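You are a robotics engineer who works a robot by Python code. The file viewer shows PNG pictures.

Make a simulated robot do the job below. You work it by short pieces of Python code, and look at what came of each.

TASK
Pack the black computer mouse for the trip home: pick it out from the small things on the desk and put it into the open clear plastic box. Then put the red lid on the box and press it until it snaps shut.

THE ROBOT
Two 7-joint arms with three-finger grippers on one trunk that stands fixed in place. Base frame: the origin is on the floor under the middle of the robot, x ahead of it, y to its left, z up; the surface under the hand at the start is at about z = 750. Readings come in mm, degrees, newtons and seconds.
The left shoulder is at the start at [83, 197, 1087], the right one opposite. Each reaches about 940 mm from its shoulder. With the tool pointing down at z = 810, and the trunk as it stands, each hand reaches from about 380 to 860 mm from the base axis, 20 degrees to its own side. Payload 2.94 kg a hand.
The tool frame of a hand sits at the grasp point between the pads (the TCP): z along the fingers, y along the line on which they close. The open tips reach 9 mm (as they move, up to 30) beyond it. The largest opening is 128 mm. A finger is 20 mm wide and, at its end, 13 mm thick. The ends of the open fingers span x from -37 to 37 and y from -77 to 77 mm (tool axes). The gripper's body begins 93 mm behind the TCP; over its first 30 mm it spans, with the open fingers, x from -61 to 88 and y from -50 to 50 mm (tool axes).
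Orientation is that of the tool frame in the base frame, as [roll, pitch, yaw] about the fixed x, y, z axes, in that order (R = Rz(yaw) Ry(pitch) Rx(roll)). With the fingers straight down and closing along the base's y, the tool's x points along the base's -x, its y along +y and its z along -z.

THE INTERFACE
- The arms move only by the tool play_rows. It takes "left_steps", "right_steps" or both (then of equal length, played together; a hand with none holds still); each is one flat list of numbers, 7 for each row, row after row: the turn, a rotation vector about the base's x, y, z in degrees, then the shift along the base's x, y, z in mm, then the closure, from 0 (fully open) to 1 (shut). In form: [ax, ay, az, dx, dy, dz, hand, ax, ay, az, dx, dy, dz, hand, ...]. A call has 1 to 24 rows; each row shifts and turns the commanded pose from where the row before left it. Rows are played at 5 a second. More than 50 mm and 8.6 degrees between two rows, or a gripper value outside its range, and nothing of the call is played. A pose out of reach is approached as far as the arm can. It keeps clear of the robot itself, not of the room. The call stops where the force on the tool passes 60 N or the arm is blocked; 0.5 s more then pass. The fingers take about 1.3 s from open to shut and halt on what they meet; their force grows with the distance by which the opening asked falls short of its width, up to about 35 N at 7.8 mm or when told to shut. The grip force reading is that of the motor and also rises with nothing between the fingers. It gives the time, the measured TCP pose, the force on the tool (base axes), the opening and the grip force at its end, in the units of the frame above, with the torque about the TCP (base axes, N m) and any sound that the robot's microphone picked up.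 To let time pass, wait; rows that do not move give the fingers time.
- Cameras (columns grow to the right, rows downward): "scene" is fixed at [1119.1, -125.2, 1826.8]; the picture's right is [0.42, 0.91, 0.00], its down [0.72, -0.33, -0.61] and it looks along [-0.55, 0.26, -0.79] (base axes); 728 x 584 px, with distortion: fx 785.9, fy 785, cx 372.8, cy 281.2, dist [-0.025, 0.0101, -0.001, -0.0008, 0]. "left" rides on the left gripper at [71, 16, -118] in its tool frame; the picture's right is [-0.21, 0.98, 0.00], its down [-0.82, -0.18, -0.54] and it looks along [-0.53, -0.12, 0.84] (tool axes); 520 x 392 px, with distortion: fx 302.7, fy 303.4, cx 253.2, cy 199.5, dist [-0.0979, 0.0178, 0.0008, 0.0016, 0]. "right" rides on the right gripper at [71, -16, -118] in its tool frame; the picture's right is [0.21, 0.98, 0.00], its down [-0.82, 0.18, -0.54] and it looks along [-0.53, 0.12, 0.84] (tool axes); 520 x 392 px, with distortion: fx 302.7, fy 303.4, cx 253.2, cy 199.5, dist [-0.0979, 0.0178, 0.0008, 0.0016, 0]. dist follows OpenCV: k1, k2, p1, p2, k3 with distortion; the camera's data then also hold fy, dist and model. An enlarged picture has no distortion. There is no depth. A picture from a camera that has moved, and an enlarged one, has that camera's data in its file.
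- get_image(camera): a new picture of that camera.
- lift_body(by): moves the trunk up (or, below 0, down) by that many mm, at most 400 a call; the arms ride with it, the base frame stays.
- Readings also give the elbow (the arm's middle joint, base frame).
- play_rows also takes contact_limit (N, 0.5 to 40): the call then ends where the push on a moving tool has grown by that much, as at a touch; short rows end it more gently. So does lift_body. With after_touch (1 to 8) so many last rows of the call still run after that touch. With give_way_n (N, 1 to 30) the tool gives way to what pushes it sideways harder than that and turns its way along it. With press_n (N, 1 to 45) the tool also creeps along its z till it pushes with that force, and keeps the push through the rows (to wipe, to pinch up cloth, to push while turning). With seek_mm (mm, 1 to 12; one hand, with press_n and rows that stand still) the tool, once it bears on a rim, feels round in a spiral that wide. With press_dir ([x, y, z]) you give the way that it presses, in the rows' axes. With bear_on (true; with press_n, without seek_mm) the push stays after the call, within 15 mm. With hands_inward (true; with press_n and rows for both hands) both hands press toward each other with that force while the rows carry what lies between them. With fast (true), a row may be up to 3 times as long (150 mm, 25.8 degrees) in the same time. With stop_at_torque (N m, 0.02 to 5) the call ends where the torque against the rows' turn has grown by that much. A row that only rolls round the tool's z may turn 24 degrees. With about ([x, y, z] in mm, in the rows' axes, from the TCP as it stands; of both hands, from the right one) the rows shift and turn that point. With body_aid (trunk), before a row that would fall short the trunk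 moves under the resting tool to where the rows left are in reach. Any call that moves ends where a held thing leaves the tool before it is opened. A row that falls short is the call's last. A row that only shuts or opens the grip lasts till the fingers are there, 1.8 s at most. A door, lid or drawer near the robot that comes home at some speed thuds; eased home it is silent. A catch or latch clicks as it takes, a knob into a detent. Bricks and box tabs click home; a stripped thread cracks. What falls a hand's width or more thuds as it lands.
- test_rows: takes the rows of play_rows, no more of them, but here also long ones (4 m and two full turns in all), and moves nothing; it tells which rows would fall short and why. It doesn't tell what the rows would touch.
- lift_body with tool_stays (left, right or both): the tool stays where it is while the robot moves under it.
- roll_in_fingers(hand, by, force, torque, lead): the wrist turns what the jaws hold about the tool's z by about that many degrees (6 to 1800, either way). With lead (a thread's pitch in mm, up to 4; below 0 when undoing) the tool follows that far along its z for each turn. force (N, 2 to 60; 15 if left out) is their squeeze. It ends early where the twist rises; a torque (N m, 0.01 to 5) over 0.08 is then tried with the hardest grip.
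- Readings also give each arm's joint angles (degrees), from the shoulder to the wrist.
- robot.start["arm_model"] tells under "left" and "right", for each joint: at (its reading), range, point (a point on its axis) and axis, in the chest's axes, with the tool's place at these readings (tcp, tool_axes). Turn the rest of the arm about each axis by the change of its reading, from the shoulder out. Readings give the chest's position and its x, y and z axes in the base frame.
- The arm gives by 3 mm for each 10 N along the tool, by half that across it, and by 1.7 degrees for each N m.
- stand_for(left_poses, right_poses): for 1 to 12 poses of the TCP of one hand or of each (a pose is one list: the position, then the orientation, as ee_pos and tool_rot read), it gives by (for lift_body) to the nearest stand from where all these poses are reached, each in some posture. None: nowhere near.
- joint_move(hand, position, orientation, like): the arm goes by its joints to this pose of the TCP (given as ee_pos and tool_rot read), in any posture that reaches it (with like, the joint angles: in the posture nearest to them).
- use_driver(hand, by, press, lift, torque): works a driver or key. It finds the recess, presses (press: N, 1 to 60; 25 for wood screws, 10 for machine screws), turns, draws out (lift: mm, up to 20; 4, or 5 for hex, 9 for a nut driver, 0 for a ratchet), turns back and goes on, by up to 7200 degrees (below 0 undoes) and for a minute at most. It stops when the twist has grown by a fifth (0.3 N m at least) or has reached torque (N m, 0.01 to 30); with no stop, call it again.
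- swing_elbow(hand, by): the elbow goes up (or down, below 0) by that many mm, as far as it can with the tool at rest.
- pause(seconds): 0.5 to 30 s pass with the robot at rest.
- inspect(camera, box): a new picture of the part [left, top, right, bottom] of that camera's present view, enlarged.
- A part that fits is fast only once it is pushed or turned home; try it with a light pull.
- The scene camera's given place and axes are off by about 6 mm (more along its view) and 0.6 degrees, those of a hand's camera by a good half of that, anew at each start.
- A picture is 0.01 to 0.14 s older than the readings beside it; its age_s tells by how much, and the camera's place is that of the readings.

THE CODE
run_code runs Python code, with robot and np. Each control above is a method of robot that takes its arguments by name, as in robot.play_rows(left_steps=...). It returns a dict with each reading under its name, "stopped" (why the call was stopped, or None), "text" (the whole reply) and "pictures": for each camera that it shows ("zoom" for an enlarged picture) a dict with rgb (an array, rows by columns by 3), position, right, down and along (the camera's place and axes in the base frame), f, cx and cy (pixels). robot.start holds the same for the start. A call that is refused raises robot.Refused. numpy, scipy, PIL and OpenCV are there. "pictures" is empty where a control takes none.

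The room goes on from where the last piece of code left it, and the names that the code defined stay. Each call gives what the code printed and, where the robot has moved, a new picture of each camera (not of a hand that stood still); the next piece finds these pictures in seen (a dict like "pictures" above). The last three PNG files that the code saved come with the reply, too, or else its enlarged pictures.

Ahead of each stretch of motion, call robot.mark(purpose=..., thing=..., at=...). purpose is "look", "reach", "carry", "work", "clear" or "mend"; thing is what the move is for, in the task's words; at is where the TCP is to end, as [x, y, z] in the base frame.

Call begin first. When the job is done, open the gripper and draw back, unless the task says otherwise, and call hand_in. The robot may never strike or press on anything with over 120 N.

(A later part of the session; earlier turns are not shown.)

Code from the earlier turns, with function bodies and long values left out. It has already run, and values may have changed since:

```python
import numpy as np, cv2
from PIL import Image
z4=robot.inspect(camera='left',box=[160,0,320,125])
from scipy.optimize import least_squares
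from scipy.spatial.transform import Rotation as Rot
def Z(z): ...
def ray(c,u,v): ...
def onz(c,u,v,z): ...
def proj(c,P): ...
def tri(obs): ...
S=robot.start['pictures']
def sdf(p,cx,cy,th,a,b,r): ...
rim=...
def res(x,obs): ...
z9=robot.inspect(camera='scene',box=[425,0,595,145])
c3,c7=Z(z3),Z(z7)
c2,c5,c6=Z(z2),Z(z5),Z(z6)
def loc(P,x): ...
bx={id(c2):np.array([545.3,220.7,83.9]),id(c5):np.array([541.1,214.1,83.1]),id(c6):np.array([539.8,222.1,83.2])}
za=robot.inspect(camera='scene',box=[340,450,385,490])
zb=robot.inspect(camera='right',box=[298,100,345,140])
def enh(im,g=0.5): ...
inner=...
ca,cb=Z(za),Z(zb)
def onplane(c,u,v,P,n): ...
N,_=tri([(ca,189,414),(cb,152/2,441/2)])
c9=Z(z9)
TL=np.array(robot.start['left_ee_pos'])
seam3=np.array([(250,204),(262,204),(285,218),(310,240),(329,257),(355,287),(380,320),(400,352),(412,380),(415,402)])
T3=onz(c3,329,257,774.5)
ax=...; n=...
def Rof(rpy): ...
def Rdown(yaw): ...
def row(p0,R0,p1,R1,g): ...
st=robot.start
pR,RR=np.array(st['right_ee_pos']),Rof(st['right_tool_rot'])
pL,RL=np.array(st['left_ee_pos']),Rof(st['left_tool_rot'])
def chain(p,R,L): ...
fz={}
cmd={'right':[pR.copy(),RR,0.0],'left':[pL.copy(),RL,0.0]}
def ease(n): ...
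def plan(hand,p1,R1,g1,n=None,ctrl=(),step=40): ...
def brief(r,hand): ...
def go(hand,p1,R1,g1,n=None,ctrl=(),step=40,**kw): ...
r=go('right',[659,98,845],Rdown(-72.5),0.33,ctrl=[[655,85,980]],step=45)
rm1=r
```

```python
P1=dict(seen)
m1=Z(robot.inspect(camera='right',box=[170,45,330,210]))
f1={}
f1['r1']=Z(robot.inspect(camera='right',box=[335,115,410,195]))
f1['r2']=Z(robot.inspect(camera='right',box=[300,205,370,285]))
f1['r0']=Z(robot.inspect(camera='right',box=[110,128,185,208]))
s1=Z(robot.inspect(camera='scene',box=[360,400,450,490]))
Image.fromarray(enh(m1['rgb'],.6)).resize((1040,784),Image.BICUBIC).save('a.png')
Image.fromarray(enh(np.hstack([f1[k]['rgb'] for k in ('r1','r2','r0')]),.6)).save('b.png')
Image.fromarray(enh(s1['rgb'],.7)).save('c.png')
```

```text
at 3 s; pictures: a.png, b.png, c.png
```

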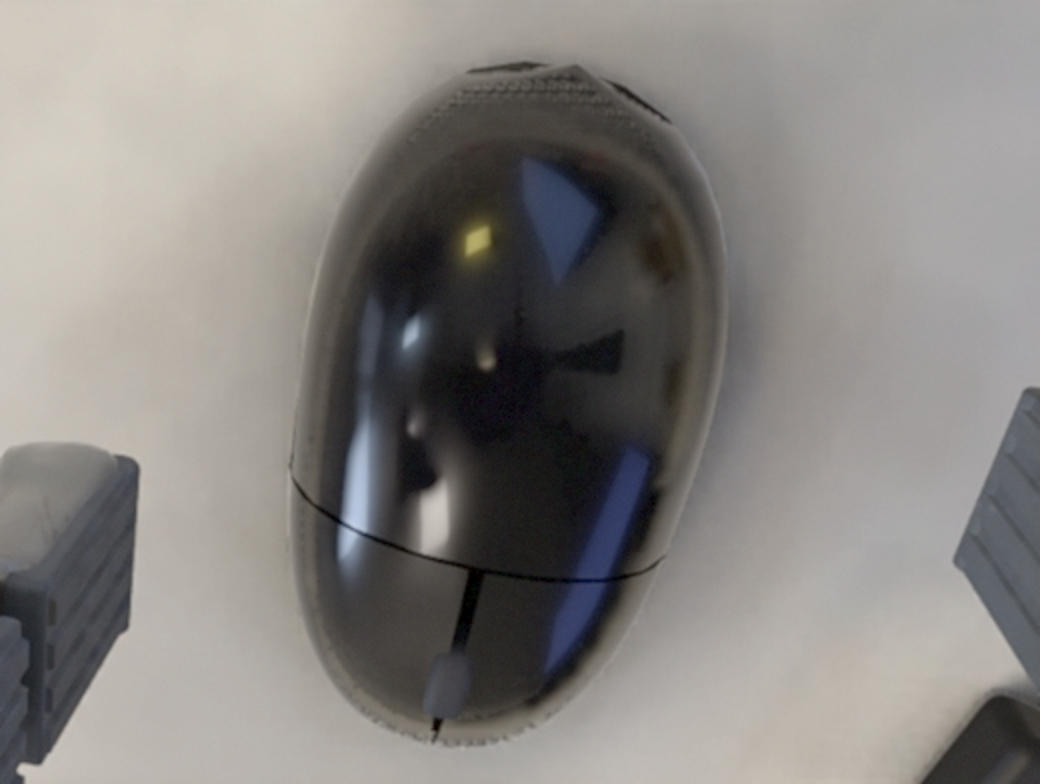

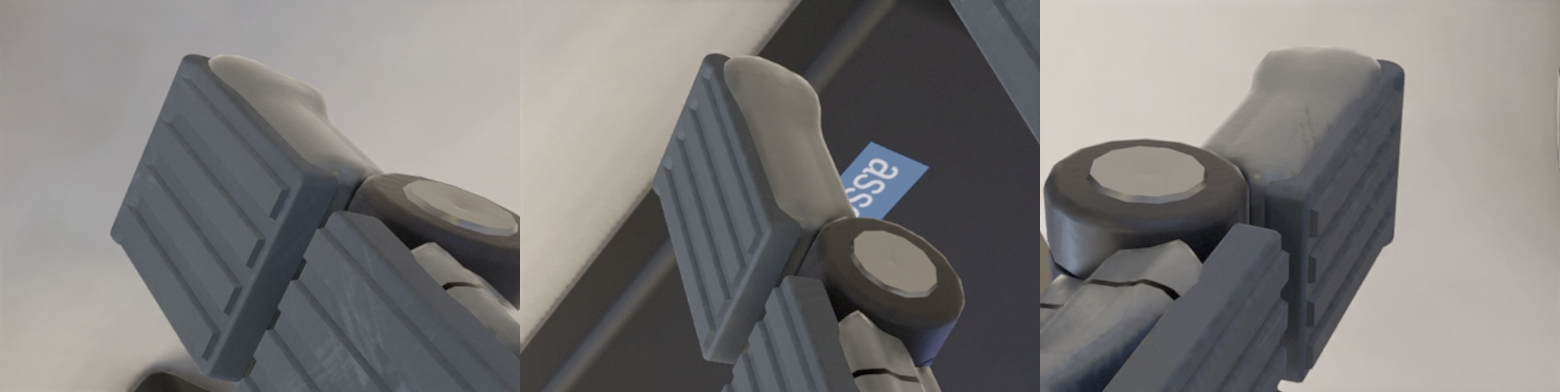

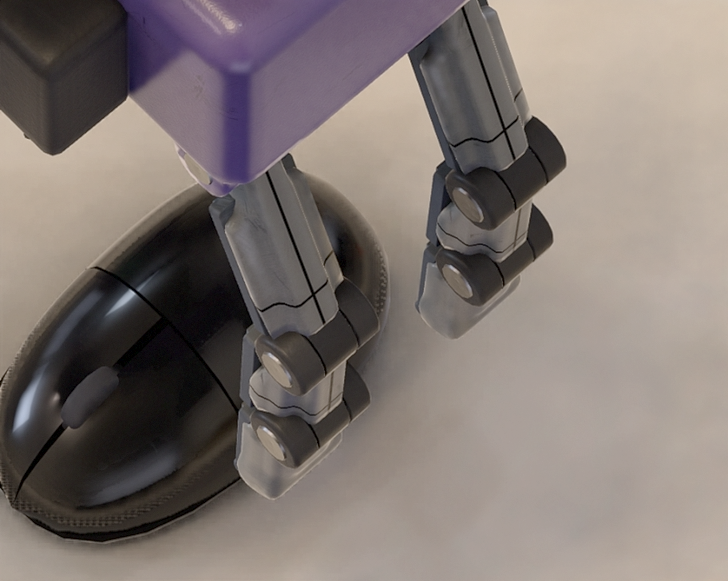

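```python
def corr(c,x):
    M=np.stack([c['right'],c['down'],c['along']],1)
    d=dict(c);d['position']=c['position']+M@x[:3]
    M2=M@Rot.from_rotvec(np.radians(x[3:6])).as_matrix()
    d['right'],d['down'],d['along']=M2.T
    return d
def pose(r,h): return np.array(r[h+'_ee_pos']),Rof(r[h+'_tool_rot'])
def ares(c,P,uv): return (proj(c,P)[0]-uv)/c['f']*1000  # mrad
p1,R1=pose(rm1,'right')
tips0=[('r1',27,1,1,(178,58)),('r1',27,-1,1,(96,211)),('r2',-27,1,1,(183,44)),('r2',-27,-1,1,(121,162)),('r0',0,1,-1,(380,66)),('r0',0,-1,-1,(387,231))]
tips1=[('r1',27,1,1,(186,54)),('r1',27,-1,1,(110,236)),('r2',-27,1,1,(186,54)),('r2',-27,-1,1,(132,187)),('r0',0,1,-1,(365,61)),('r0',0,-1,-1,(354,241))]
feats={'T':[('s',c3,(329,257)),('r',c7,(253,237)),('r',m1,(238,285))],
 'wheel':[('s',c3,(251,328)),('r',c7,(156,238)),('r',m1,(223.5,345))],
 'nose':[('s',ca,(189,414)),('r',cb,(76,220.5))]}
def rf(x):
    X={'r':x[:6],'s':x[6:12]};zt,hw,dy=x[12:15];out=[x[:3]/2.5,x[3:6]/.3,x[6:9]/6,x[9:12]/.5,[(hw-10.3)/.5,dy/.7]]
    for T,F,p,R,w,z in ((tips0,fz,pR,RR,64,9),(tips1,f1,p1,R1,42.7,zt)):
        for k,xc,sx,sy,uv in T: out.append(ares(corr(F[k],X['r']),p+R.apply([xc+sx*hw,sy*(w+dy),z]),uv)/2.5)
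    for i,(k,O) in enumerate(feats.items()):
        for t,c,uv in O: out.append(ares(corr(c,X[t]),x[15+3*i:18+3*i],uv)/(0.4 if t=='s' else 1.5))
    return np.concatenate(out)
r=least_squares(rf,[0]*12+[25,10,0,664,87,774,670,64,770,678,41,745])
np.set_printoptions(precision=2,suppress=True)
print(r.x,r.fun.std(),np.sqrt(np.diag(np.linalg.inv(r.jac.T@r.jac))))
XR,XS=r.x[:6],r.x[6:12]
mm=corr(m1,XR);Nn=r.x[21:24];T=r.x[15:18]
tail=onz(mm,288,32.5,Nn[2]);print('tail',tail,np.linalg.norm(tail-Nn),np.degrees(np.arctan2(*(tail-Nn)[1::-1])))
ax=(tail-Nn)/np.linalg.norm(tail-Nn);n=np.array([ax[1],-ax[0],0])
sm=np.array([(291,465),(296,487),(310,503),(340,522),(380,542),(430,559),(476,570),(530,578),(580,580),(625,576),(650,568),(665,556)])/2
Q=np.array([onplane(mm,u,v,T,ax) for u,v in sm]);print((Q-T)@n,Q[:,2])
ol=np.array([(470,70),(400,125),(345,200),(312,300),(295,420),(670,122),(710,185),(728,280),(718,390),(690,490)])/2
Q=np.array([onz(mm,u,v,Nn[2]+5) for u,v in ol])-Nn;print(Q@ax,Q@n)
```

```text
[  2.51  -3.2    4.86   0.12  -0.03   0.09  -1.72  -1.23   0.03   0.18
  -0.26  -0.03  25.26  10.3    0.8  659.2   82.95 781.87 665.82  60.82
 777.03 672.81  38.12 752.08] 0.9996445414150669 [0.67 0.38 0.62 0.13 0.22 0.1  5.16 5.19 5.81 0.26 0.27 0.47 0.41 0.12
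 0.26 0.35 0.74 1.66 0.37 0.84 1.56 0.65 0.99 2.19]
tail [641.21 142.11 752.08] 108.68526977065277 106.90195040169858
[-29.33 -27.47 -24.8  -19.94 -13.85  -6.6   -0.05   7.67  14.99  21.88
  25.99  28.75] [759.45 766.95 771.41 775.63 779.4  781.51 782.   781.05 778.4  774.01
 769.48 764.04]
[105.6   96.96  85.84  71.3   53.06 105.32  98.84  87.15  71.5   55.4 ] [-13.68 -21.5  -27.25 -29.82 -29.87  13.62  21.13  27.28  30.53  30.91]
at 3 s; pictures: none, as the robot has not moved
```

```python
robot.mark(purpose='reach',thing='black computer mouse',at=[655.4,95.5,792.5])
r=go('right',[655.0,96.0,793],Rdown(-73),0.40,n=4)
rm2=r
```

```text
time: 4.1
left_ee_pos: [399.9, 397.1, 1098.6]
left_tool_rot: [180.0, 0.0, 180.0]
left_ft_force: [0.2, 0.6, 0.7]
left_moment: [0.05, -0.04, 0.0]
left_gripper_width: 128.0
left_finger_force: 0.1
left_joint angles: [-36.3, 102.0, 104.7, 110.8, 115.5, -115.1, 35.2]
left_elbow: [138.9, 546.6, 1183.6]
right_ee_pos: [654.8, 96.9, 794.4]
right_tool_rot: [-179.8, 0.1, 107.0]
right_ft_force: [0.2, 0.5, 0.3]
right_moment: [0.0, 0.0, 0.0]
right_gripper_width: 76.6
right_finger_force: 0.0
right_joint angles: [116.9, 31.3, -75.7, 71.2, -94.6, 86.9, -41.6]
right_elbow: [487.3, -196.2, 1055.8]
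right joints allow a turn about the tool's z of: [210.0, -130.0]
trunk travel left (down, up): [-290.0, 257.0]
chest position: [75.4, -0.3, 1087.7]
chest axes: [[0.8182, 0.0, -0.5749], [0.0, 1.0, 0.0], [0.5749, 0.0, 0.8182]]
at 4 s; pictures: scene, right
```

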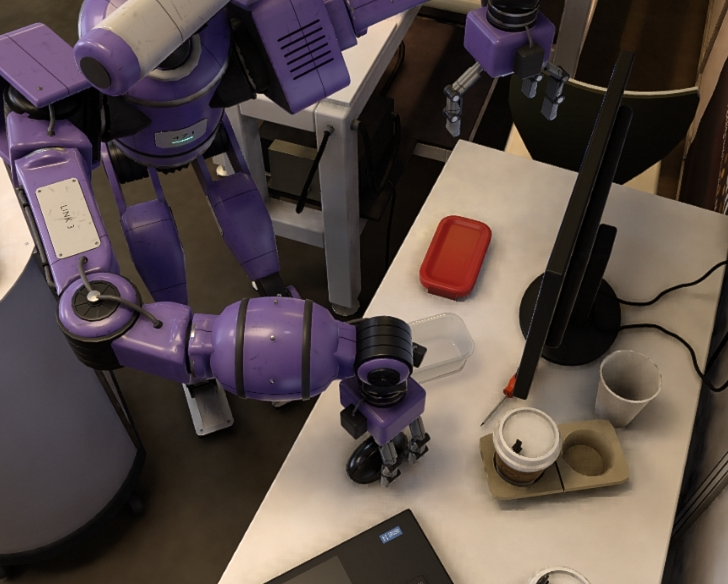

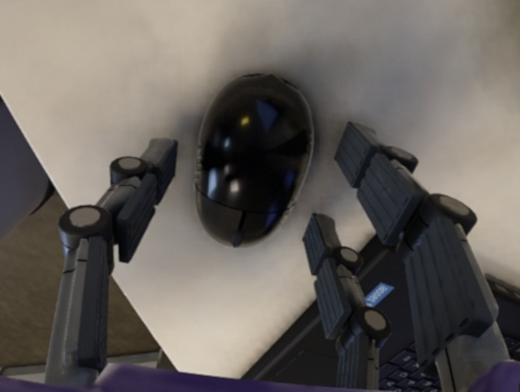

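```python
m2=Z(robot.inspect(camera='right',box=[160,60,350,260]))
Image.fromarray(enh(m2['rgb'],.6)).resize((1040,784),Image.BICUBIC).save('a.png')
print(2*proj(corr(m2,XR),[tail,T]))
```

```text
[[575.3   60.9 ]
 [471.13 590.61]]
at 4 s; pictures: a.png
```

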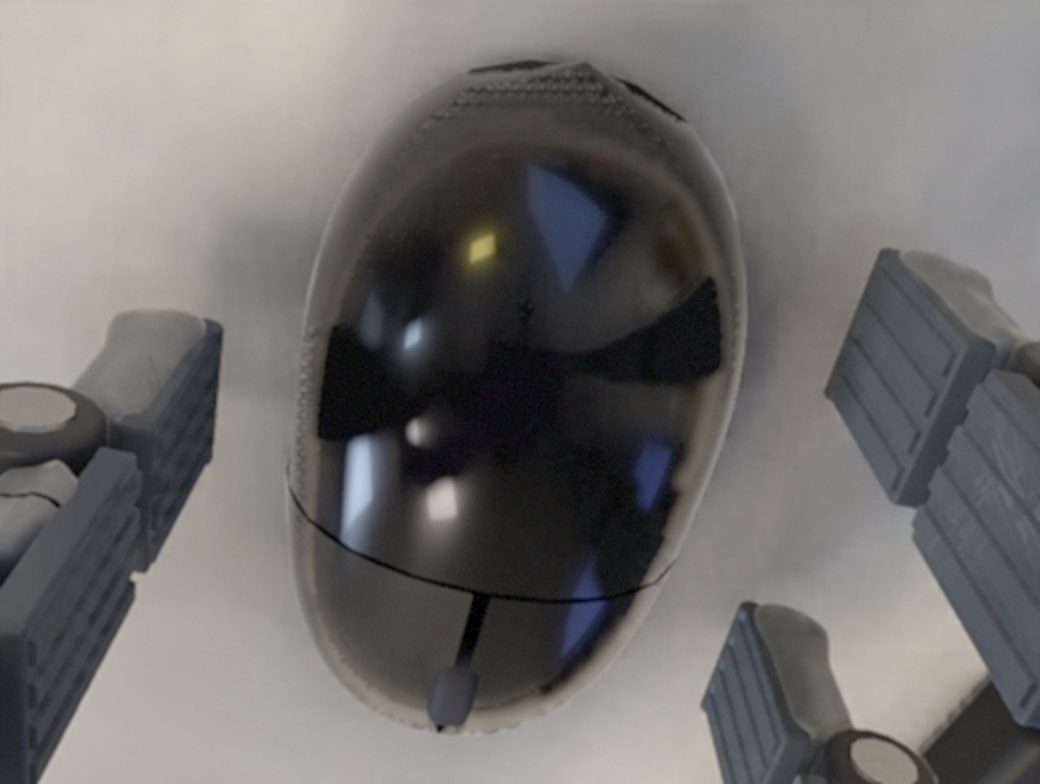

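```python
def rows(hand,A,**kw):
    A=np.atleast_2d(np.array(A,float))
    r=robot.play_rows(**{hand+'_steps':[float(x) for x in A.ravel()]},**kw)
    if r['stopped'] or 'press_n' in kw: cmd[hand]=[np.array(r[hand+'_ee_pos']),Rof(r[hand+'_tool_rot']),A[-1,6]]
    else:
        p,R,g=cmd[hand]
        for a in A: p=p+a[3:6];R=Rot.from_rotvec(np.radians(a[:3]))*R
        cmd[hand]=[p,R,A[-1,6]]
    show(r,hand);return r
def show(r,hand):
    o='left' if hand=='right' else 'right'
    print('stopped:',r['stopped']);print('\n'.join(l for l in r['text'].split('\n') if not l.startswith((o+'_','chest','trunk'))))
def go(hand,p1,R1,g1,n=None,ctrl=(),step=40,**kw): return rows(hand,plan(hand,p1,R1,g1,n,ctrl,step),**kw)
r=rows('right',[[0,0,0,0.5,0,-3,0.48],[0,0,0,0,0,0,0.59],[0,0,0,0,0,0,0.59]])
```

```text
stopped: None
time: 5.5
right_ee_pos: [656.9, 94.3, 791.7]
right_tool_rot: [-179.8, 0.1, 107.0]
right_ft_force: [0.9, -0.1, -0.5]
right_mean force: [-0.11, -0.25, -0.18]
right_moment: [0.02, 0.01, -0.03]
right_gripper_width: 55.4
right_finger_force: 10.3
right_joint angles: [116.7, 31.2, -75.8, 70.9, -94.7, 86.6, -41.8]
right_elbow: [492.1, -194.8, 1051.4]
right joints allow a turn about the tool's z of: [210.0, -130.0]
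at 6 s; pictures: scene, right
```

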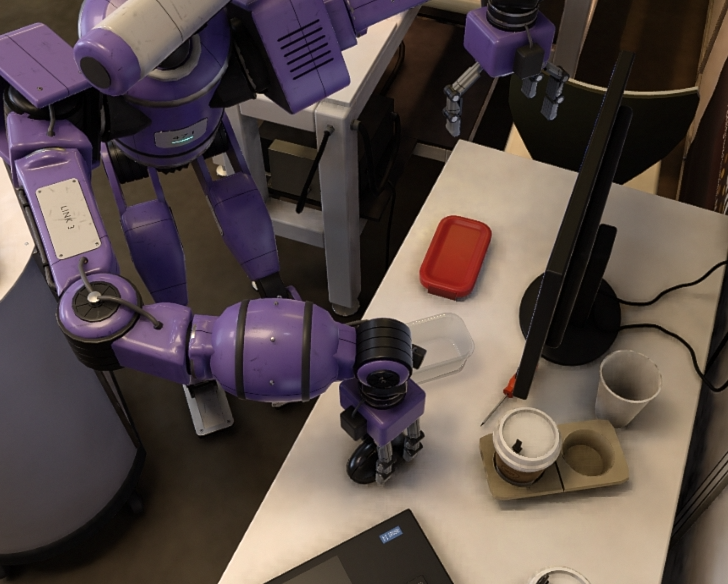

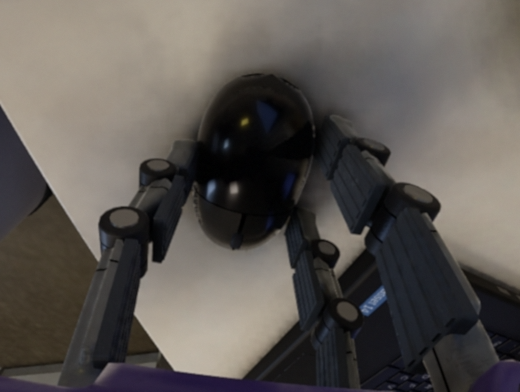

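```python
m3=Z(robot.inspect(camera='right',box=[160,60,350,260]))
Image.fromarray(enh(m3['rgb'],.6)).resize((1040,784),Image.BICUBIC).save('a.png')
fl={}
fl['r1']=Z(robot.inspect(camera='left',box=[385,55,470,150]))
fl['r2']=Z(robot.inspect(camera='left',box=[380,175,460,265]))
fl['r0']=Z(robot.inspect(camera='left',box=[65,180,145,265]))
Image.fromarray(enh(np.hstack([fl[k]['rgb'] for k in ('r1','r2','r0')]),.6)).save('b.png')
rim2=[(corr(c2,XS),rim[0][1]),(corr(c6,XR),rim[2][1])]
r=least_squares(res,[540,220,83,80,45,20,805],args=(rim2,)); print('box',r.x,r.fun.std())
for o in rim2:
    rr=least_squares(lambda x:res([*x,r.x[6]],[o]),r.x[:6]);print(rr.x,rr.fun.std())
```

```text
box [539.49 215.6   83.64  81.    45.7   26.21 807.69] 0.6963026232862407
[539.75 215.13  83.98  80.79  46.21  26.58] 0.26096287747636016
[539.16 216.43  83.15  81.69  45.06  26.05] 0.31509263837582546
at 6 s; pictures: a.png, b.png
```

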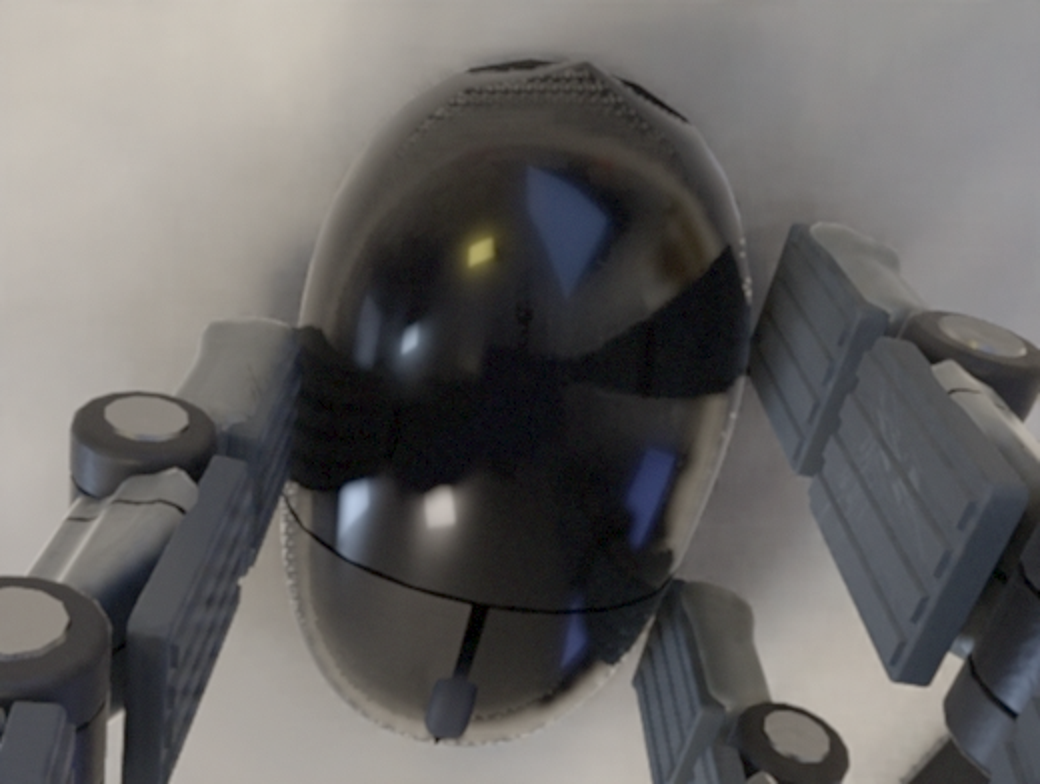

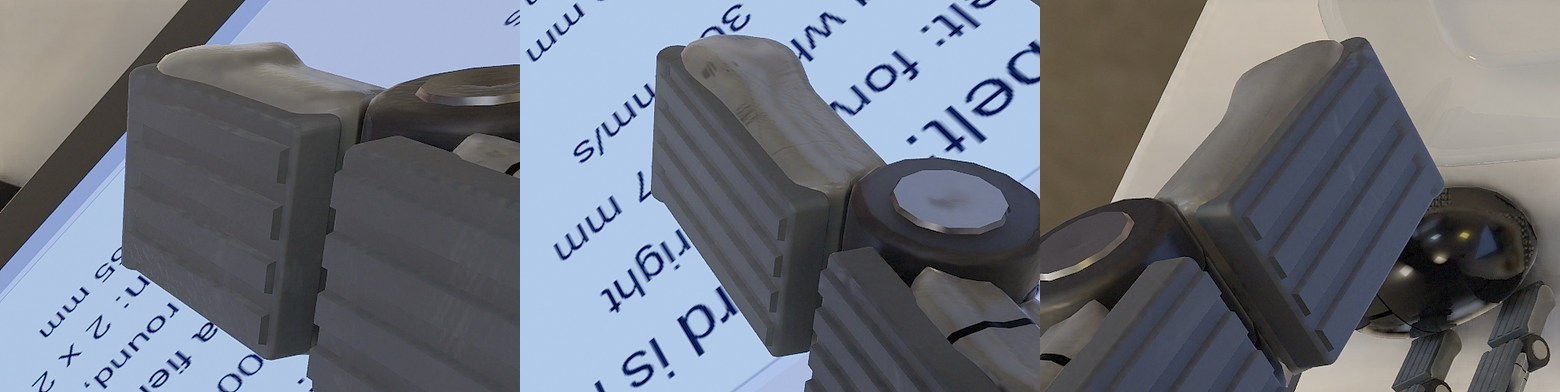

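```python
robot.mark(purpose='carry',thing='black computer mouse',at=[540,221,839])
r=go('right',[540,221,866],Rdown(-96.5),0.59,n=12,ctrl=[[655.5,96,880],[650,100,905],[555,205,900]])
rm4=r
```

```text
stopped: None
time: 8.3
right_ee_pos: [539.9, 219.6, 863.8]
right_tool_rot: [-179.8, -0.1, 83.6]
right_ft_force: [-0.3, 1.0, -1.0]
right_moment: [0.0, 0.02, 0.0]
right_gripper_width: 55.4
right_finger_force: 9.8
right_joint angles: [118.0, 16.9, -63.0, 78.0, -100.7, 100.7, 0.7]
right_elbow: [477.5, -106.9, 1043.6]
right joints allow a turn about the tool's z of: [170.0, -30.0]
at 8 s; pictures: scene, right
```

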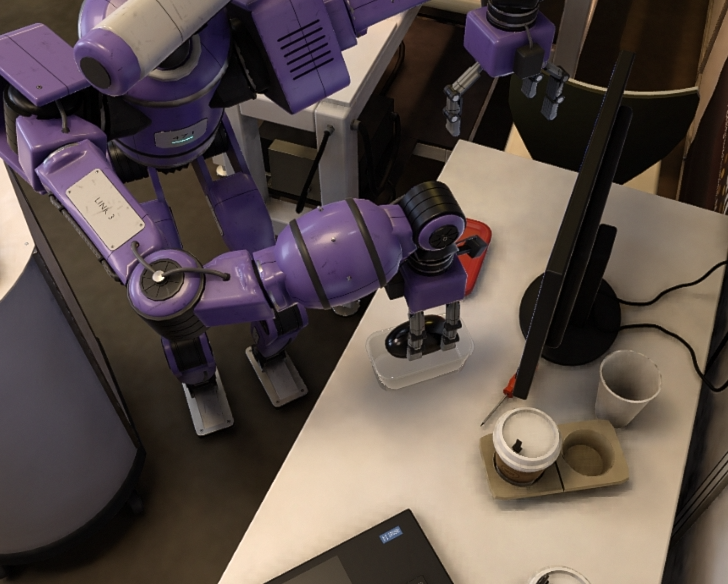

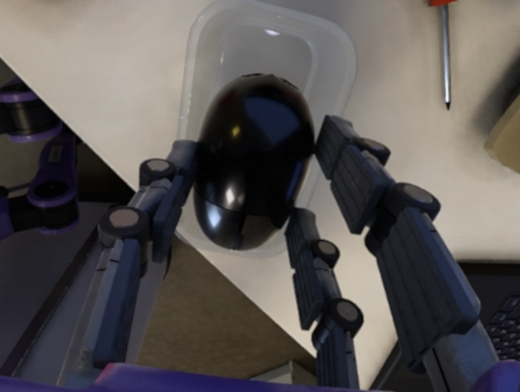

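```python
P4=dict(seen)
b4=Z(robot.inspect(camera='right',box=[160,0,370,265]))
def rrect(x,z,n=8):
    cx,cy,th,a,b,r=x[:6];P=[]
    for k,(sx,sy) in enumerate([(1,1),(-1,1),(-1,-1),(1,-1)]):
        for t in np.radians(np.linspace(90*k,90*k+90,n)): P.append([sx*(a-r)+r*np.cos(t),sy*(b-r)+r*np.sin(t),0])
    return Rot.from_euler('z',th,degrees=True).apply(P)+[cx,cy,z]
def view(c,name,polys=(),s=3,g=.8):
    im=cv2.resize(enh(c['rgb'],g),None,fx=s,fy=s,interpolation=cv2.INTER_CUBIC)
    for P in polys:
        for u,v in (proj(c,P)+.5)*s-.5: cv2.circle(im,(int(round(u)),int(round(v))),2,(0,255,0),-1)
    Image.fromarray(im).save(name)
view(corr(b4,XR),'a.png',[rrect([539.4,215.8,83.5,81,45.7,26],807.5)])
```

```text
at 8 s; pictures: a.png
```

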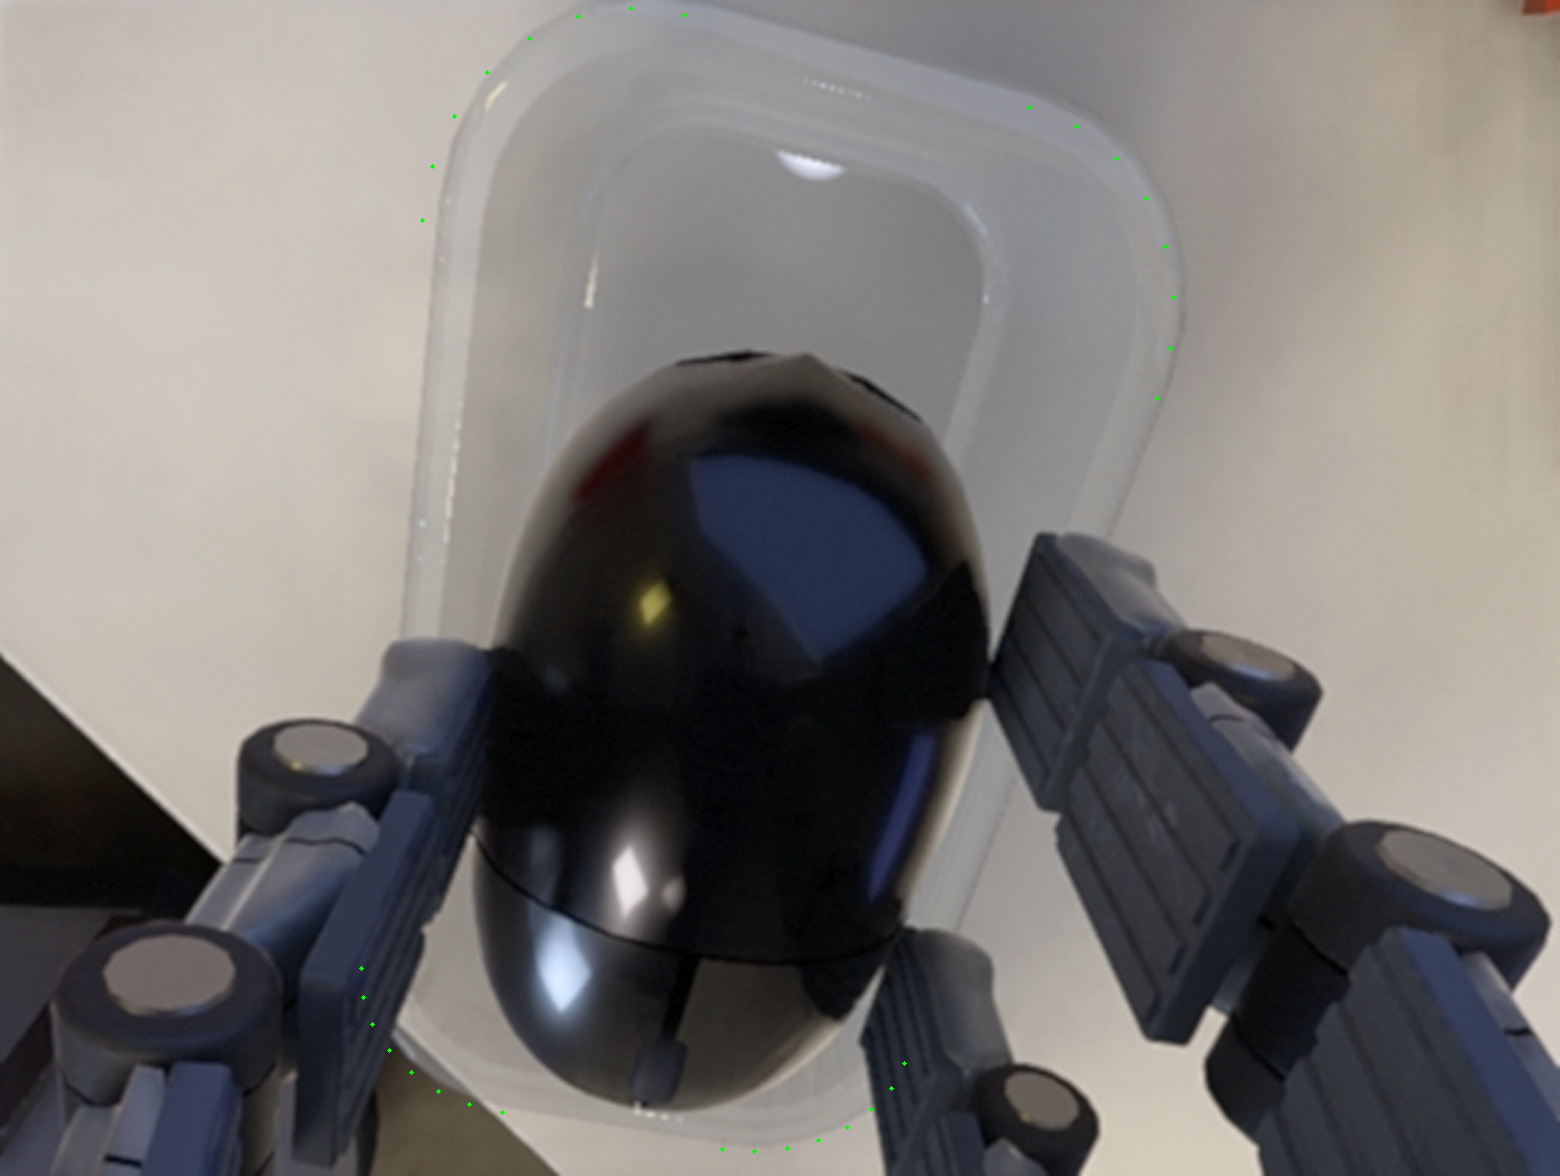

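```python
rim4=np.array([(436,225),(447,150),(475,85),(520,36),(575,3),(720,8),(850,42),(1030,89),(1090,118),(1140,165),(1173,230),(1185,300),(1175,380),(1120,525),(1000,825),(962,925),(860,1112),(810,1139),(750,1145),(640,1128),(520,1108),(403,630),(418,430)])/3
rr=least_squares(lambda x:res([*x,807.5],[(corr(b4,XR),rim4)]),[540,216,83,81,46,26]);print(rr.x,rr.fun.std())
r=rows('right',[[0,0,0,1,2,-8,.59],[0,0,0,.8,1.5,-8,.59],[0,0,0,0,0,-6,.59]]+[[0,0,0,0,0,-2,.59]]*9,contact_limit=2.0)
rm5=r
```

```text
[540.73 217.15  83.25  80.98  45.51  26.14] 0.3351308239939306
stopped: stopped in row 7 (right hand): the force on the tool changed by as much as was asked; the commanded pose now lies on the row's line, as far along as the tool got
time: 10.5
right_ee_pos: [543.4, 224.4, 838.2]
right_tool_rot: [-179.8, -0.2, 83.7]
right_ft_force: [1.2, 0.6, -1.4]
right_moment: [-0.01, -0.05, -0.03]
right_gripper_width: 55.4
right_finger_force: 10.8
right_joint angles: [116.4, 16.0, -64.5, 76.7, -102.3, 98.6, -0.1]
right_elbow: [476.1, -106.8, 1033.4]
right joints allow a turn about the tool's z of: [180.0, -60.0]
stopped in row 7 (right hand): the force on the tool changed by as much as was asked; the commanded pose now lies on the row's line, as far along as the tool got
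at 10 s; pictures: scene, right
```

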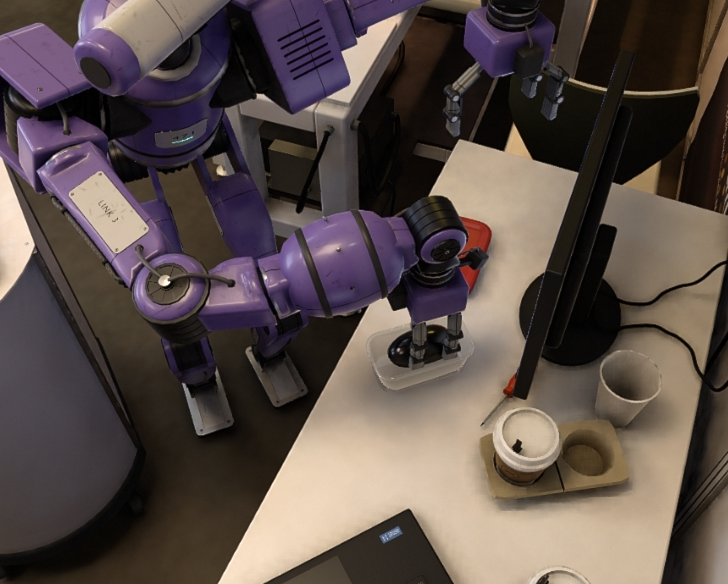

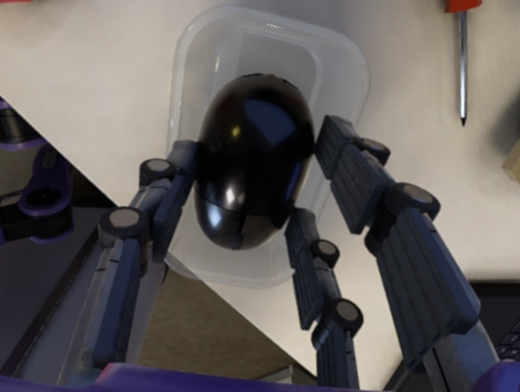

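```python
b5=Z(robot.inspect(camera='right',box=[150,0,385,295]))
s5=Z(robot.inspect(camera='scene',box=[360,300,480,400]))
view(corr(b5,XR),'a.png',[rrect([540.7,217.15,83.25,81,45.5,26],807.5)])
view(corr(s5,XS),'b.png',s=2)
```

```text
at 10 s; pictures: a.png, b.png
```

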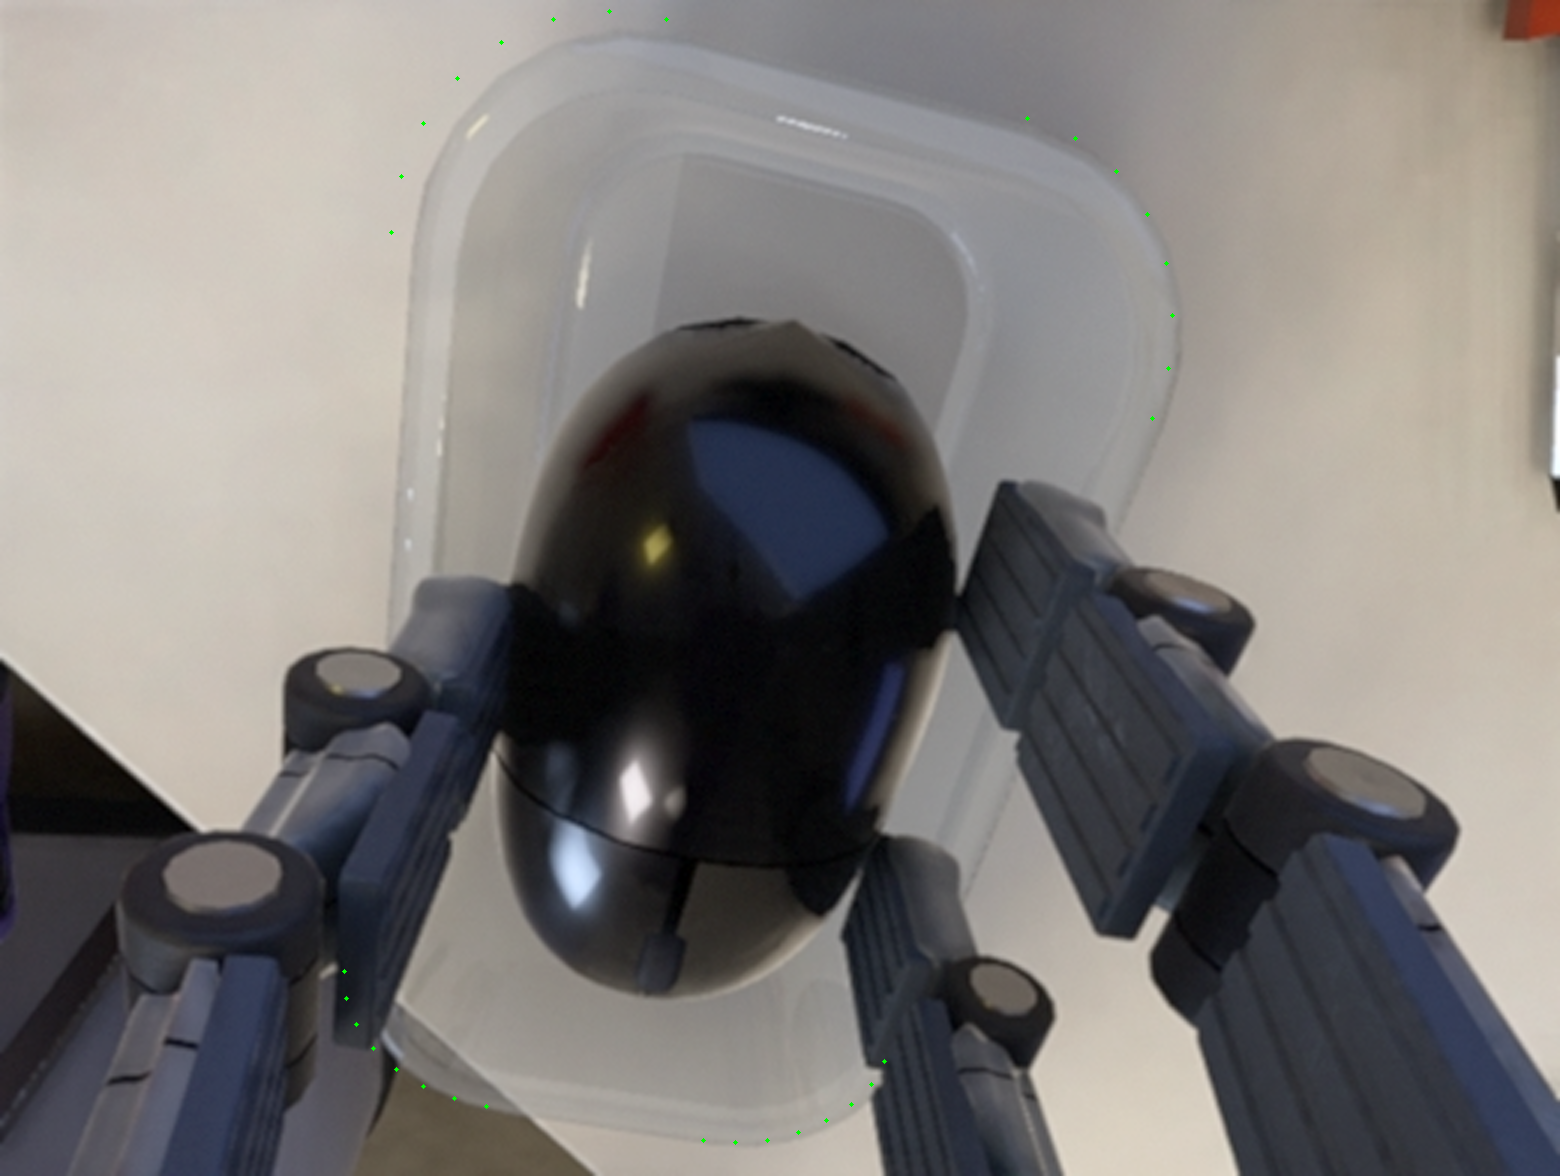

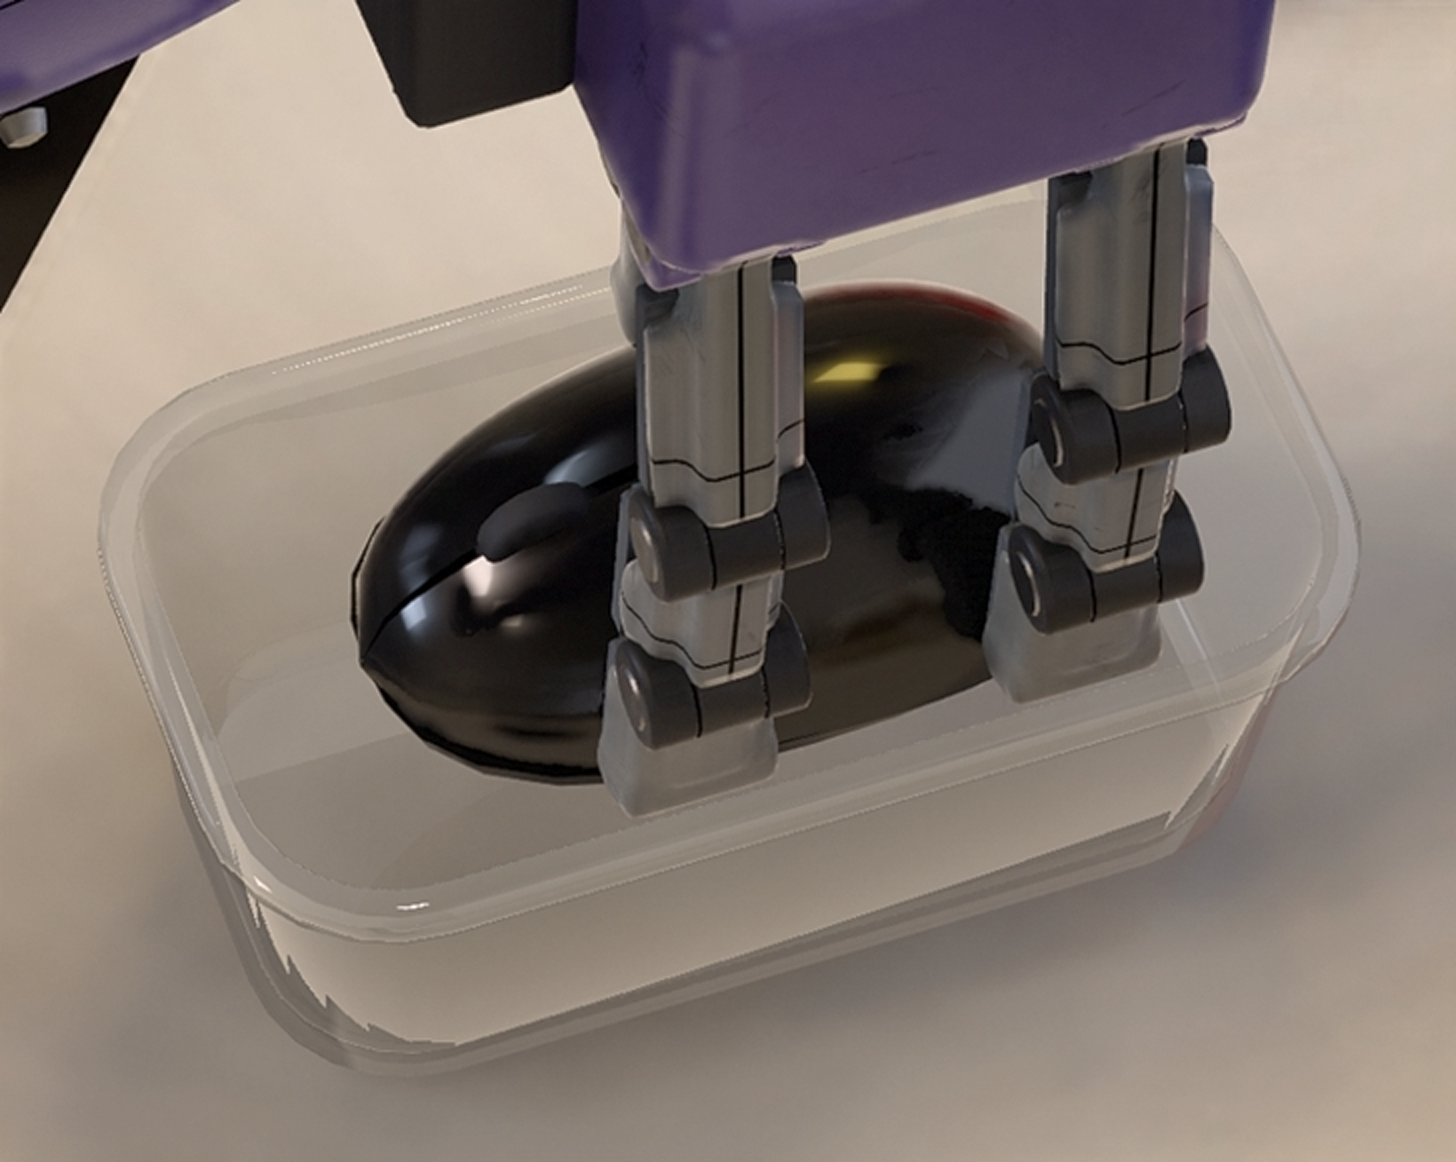

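```python
robot.mark(purpose='clear',thing='black computer mouse',at=[570,-10,950])
r=rows('right',[[0,0,0,0,0,0,.55],[0,0,0,0,0,0,.52],[0,0,0,0,0,0,.48]])
pic=robot.get_image(camera='right')['pictures']['right']
Image.fromarray(pic['rgb']).save('a.png')
if not r['stopped']:
    p=cmd['right'][0]
    r=go('right',[570,-10,950],Rdown(-96.5),0.48,n=9,ctrl=[p+[0,0,100]],step=48)
```

```text
stopped: None
time: 11.4
right_ee_pos: [542.8, 224.9, 840.6]
right_tool_rot: [-179.9, -0.2, 83.7]
right_ft_force: [0.5, 0.9, -0.2]
right_mean force: [-0.2, 0.03, -0.51]
right_moment: [-0.01, 0.03, -0.04]
right_gripper_width: 67.0
right_finger_force: 0.1
right_joint angles: [116.5, 16.0, -64.5, 76.8, -102.2, 98.6, 0.1]
right_elbow: [475.4, -100.8, 1034.9]
right joints allow a turn about the tool's z of: [180.0, -60.0]
heard: click
stopped: None
time: 13.7
right_ee_pos: [571.1, -8.3, 953.4]
right_tool_rot: [180.0, 0.0, 83.6]
right_ft_force: [0.1, 0.7, 0.3]
right_moment: [-0.02, -0.03, 0.0]
right_gripper_width: 67.0
right_finger_force: 0.1
right_joint angles: [118.1, 51.9, -59.1, 101.4, -85.7, 104.1, -7.1]
right_elbow: [466.6, -320.6, 1105.8]
right joints allow a turn about the tool's z of: [70.0, -160.0]
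at 14 s; pictures: scene, right, a.png
```

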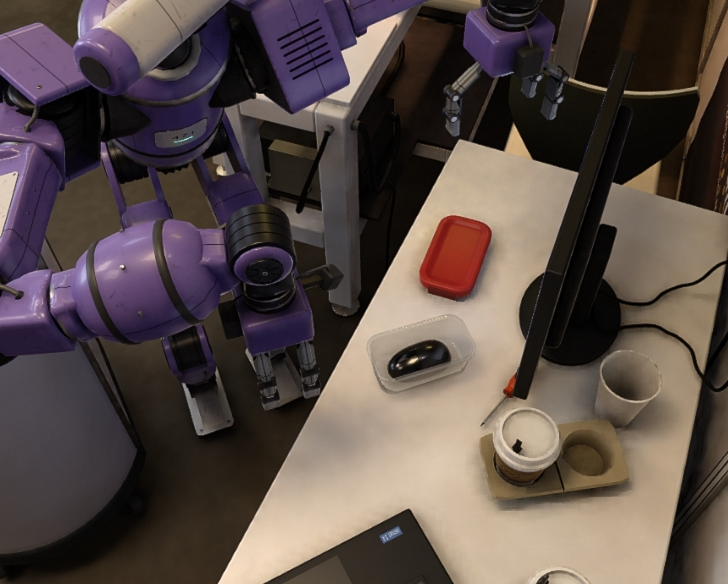

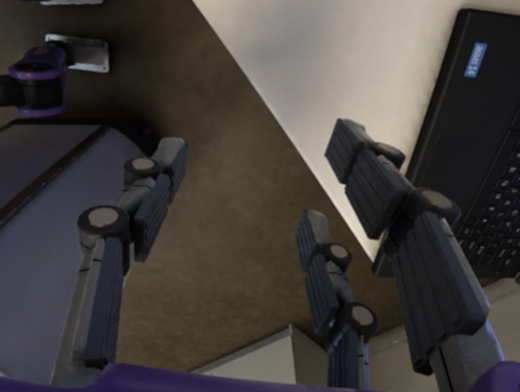

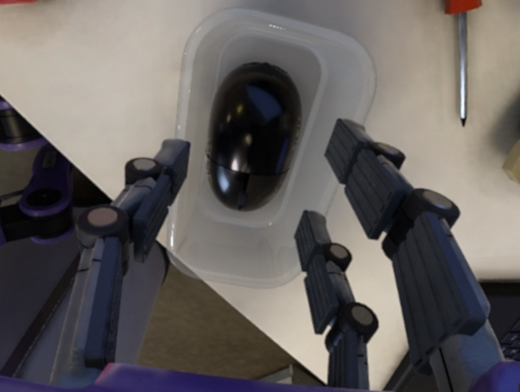

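```python
pL3,RL3=np.array([399.9,397.2,1098.6]),RL
tipsL=[('r1',27,1,1,(130,68)),('r1',27,-1,1,(122,266)),('r2',-27,1,1,(138,46)),('r2',-27,-1,1,(130,197)),('r0',0,1,-1,(326,37)),('r0',0,-1,-1,(407,187))]
box0=[540.7,216.5,83.3,81,45.5,26,806.5]
def rfl(x):
    out=[x[:3]/3,x[3:6]/.3]
    for k,xc,sx,sy,uv in tipsL: out.append(ares(corr(fl[k],x),pL3+RL3.apply([xc+sx*10.3,sy*64.8,9]),uv)/2.5)
    out.append(res(box0,[(corr(c5,x),rim[1][1])])/2.5)
    return np.concatenate(out)
r=least_squares(rfl,np.zeros(6));XL=r.x;print(XL,r.fun)
s6=Z(robot.inspect(camera='scene',box=[360,303,480,403]))
s7=Z(robot.inspect(camera='scene',box=[405,208,505,308]))
view(corr(s6,XS),'a.png',[rrect(box0,806.5)],s=2)
view(corr(s7,XS),'b.png',s=2)
def redc(c,thr=0.55):
    im=c['rgb'].astype(float);m=((im[...,0]-im[...,1])/(im[...,0]+8)>0.42)&(im[...,0]>35)&(im[...,0]>im[...,2]*1.4)
    cs,_=cv2.findContours(m.astype(np.uint8),cv2.RETR_EXTERNAL,cv2.CHAIN_APPROX_NONE)
    k=max(cs,key=cv2.contourArea)[:,0];h,w=m.shape
    return k[(k[:,0]>2)&(k[:,1]>2)&(k[:,0]<w-3)&(k[:,1]<h-3)].astype(float)
for c in (corr(s7,XS),corr(Z(z4),XL)):
    k=redc(c)[::8]
    for z in (760,765):
        rr=least_squares(lambda x:res([*x,z],[(c,k)]),[380,370,135,85,48,28],loss='soft_l1');print(z,rr.x,rr.fun.std())
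```

```text
[ 0.91 -0.33  6.17 -0.13 -0.17 -0.1 ] [ 0.3  -0.11  2.06 -0.42 -0.58 -0.34  0.18  0.26 -0.13  0.88 -0.03  0.45
  0.48 -1.79 -0.32 -0.35 -0.05 -0.01  0.41  0.32  0.44  0.36  0.52  0.53
  0.32  0.65  0.47  0.05  0.04  0.07  0.76  0.52  0.23  0.23  0.15]
760 [370.16 372.94 135.79  94.44  49.39  36.81] 1.3610217464753454
765 [373.66 370.6  135.79  94.    49.16  36.65] 1.3542698932770822
760 [375.64 374.29 135.01  87.47  50.15  30.59] 0.1379666983879975
765 [375.16 374.71 135.01  86.5   49.59  30.25] 0.13644118060559102
at 14 s; pictures: a.png, b.png
```

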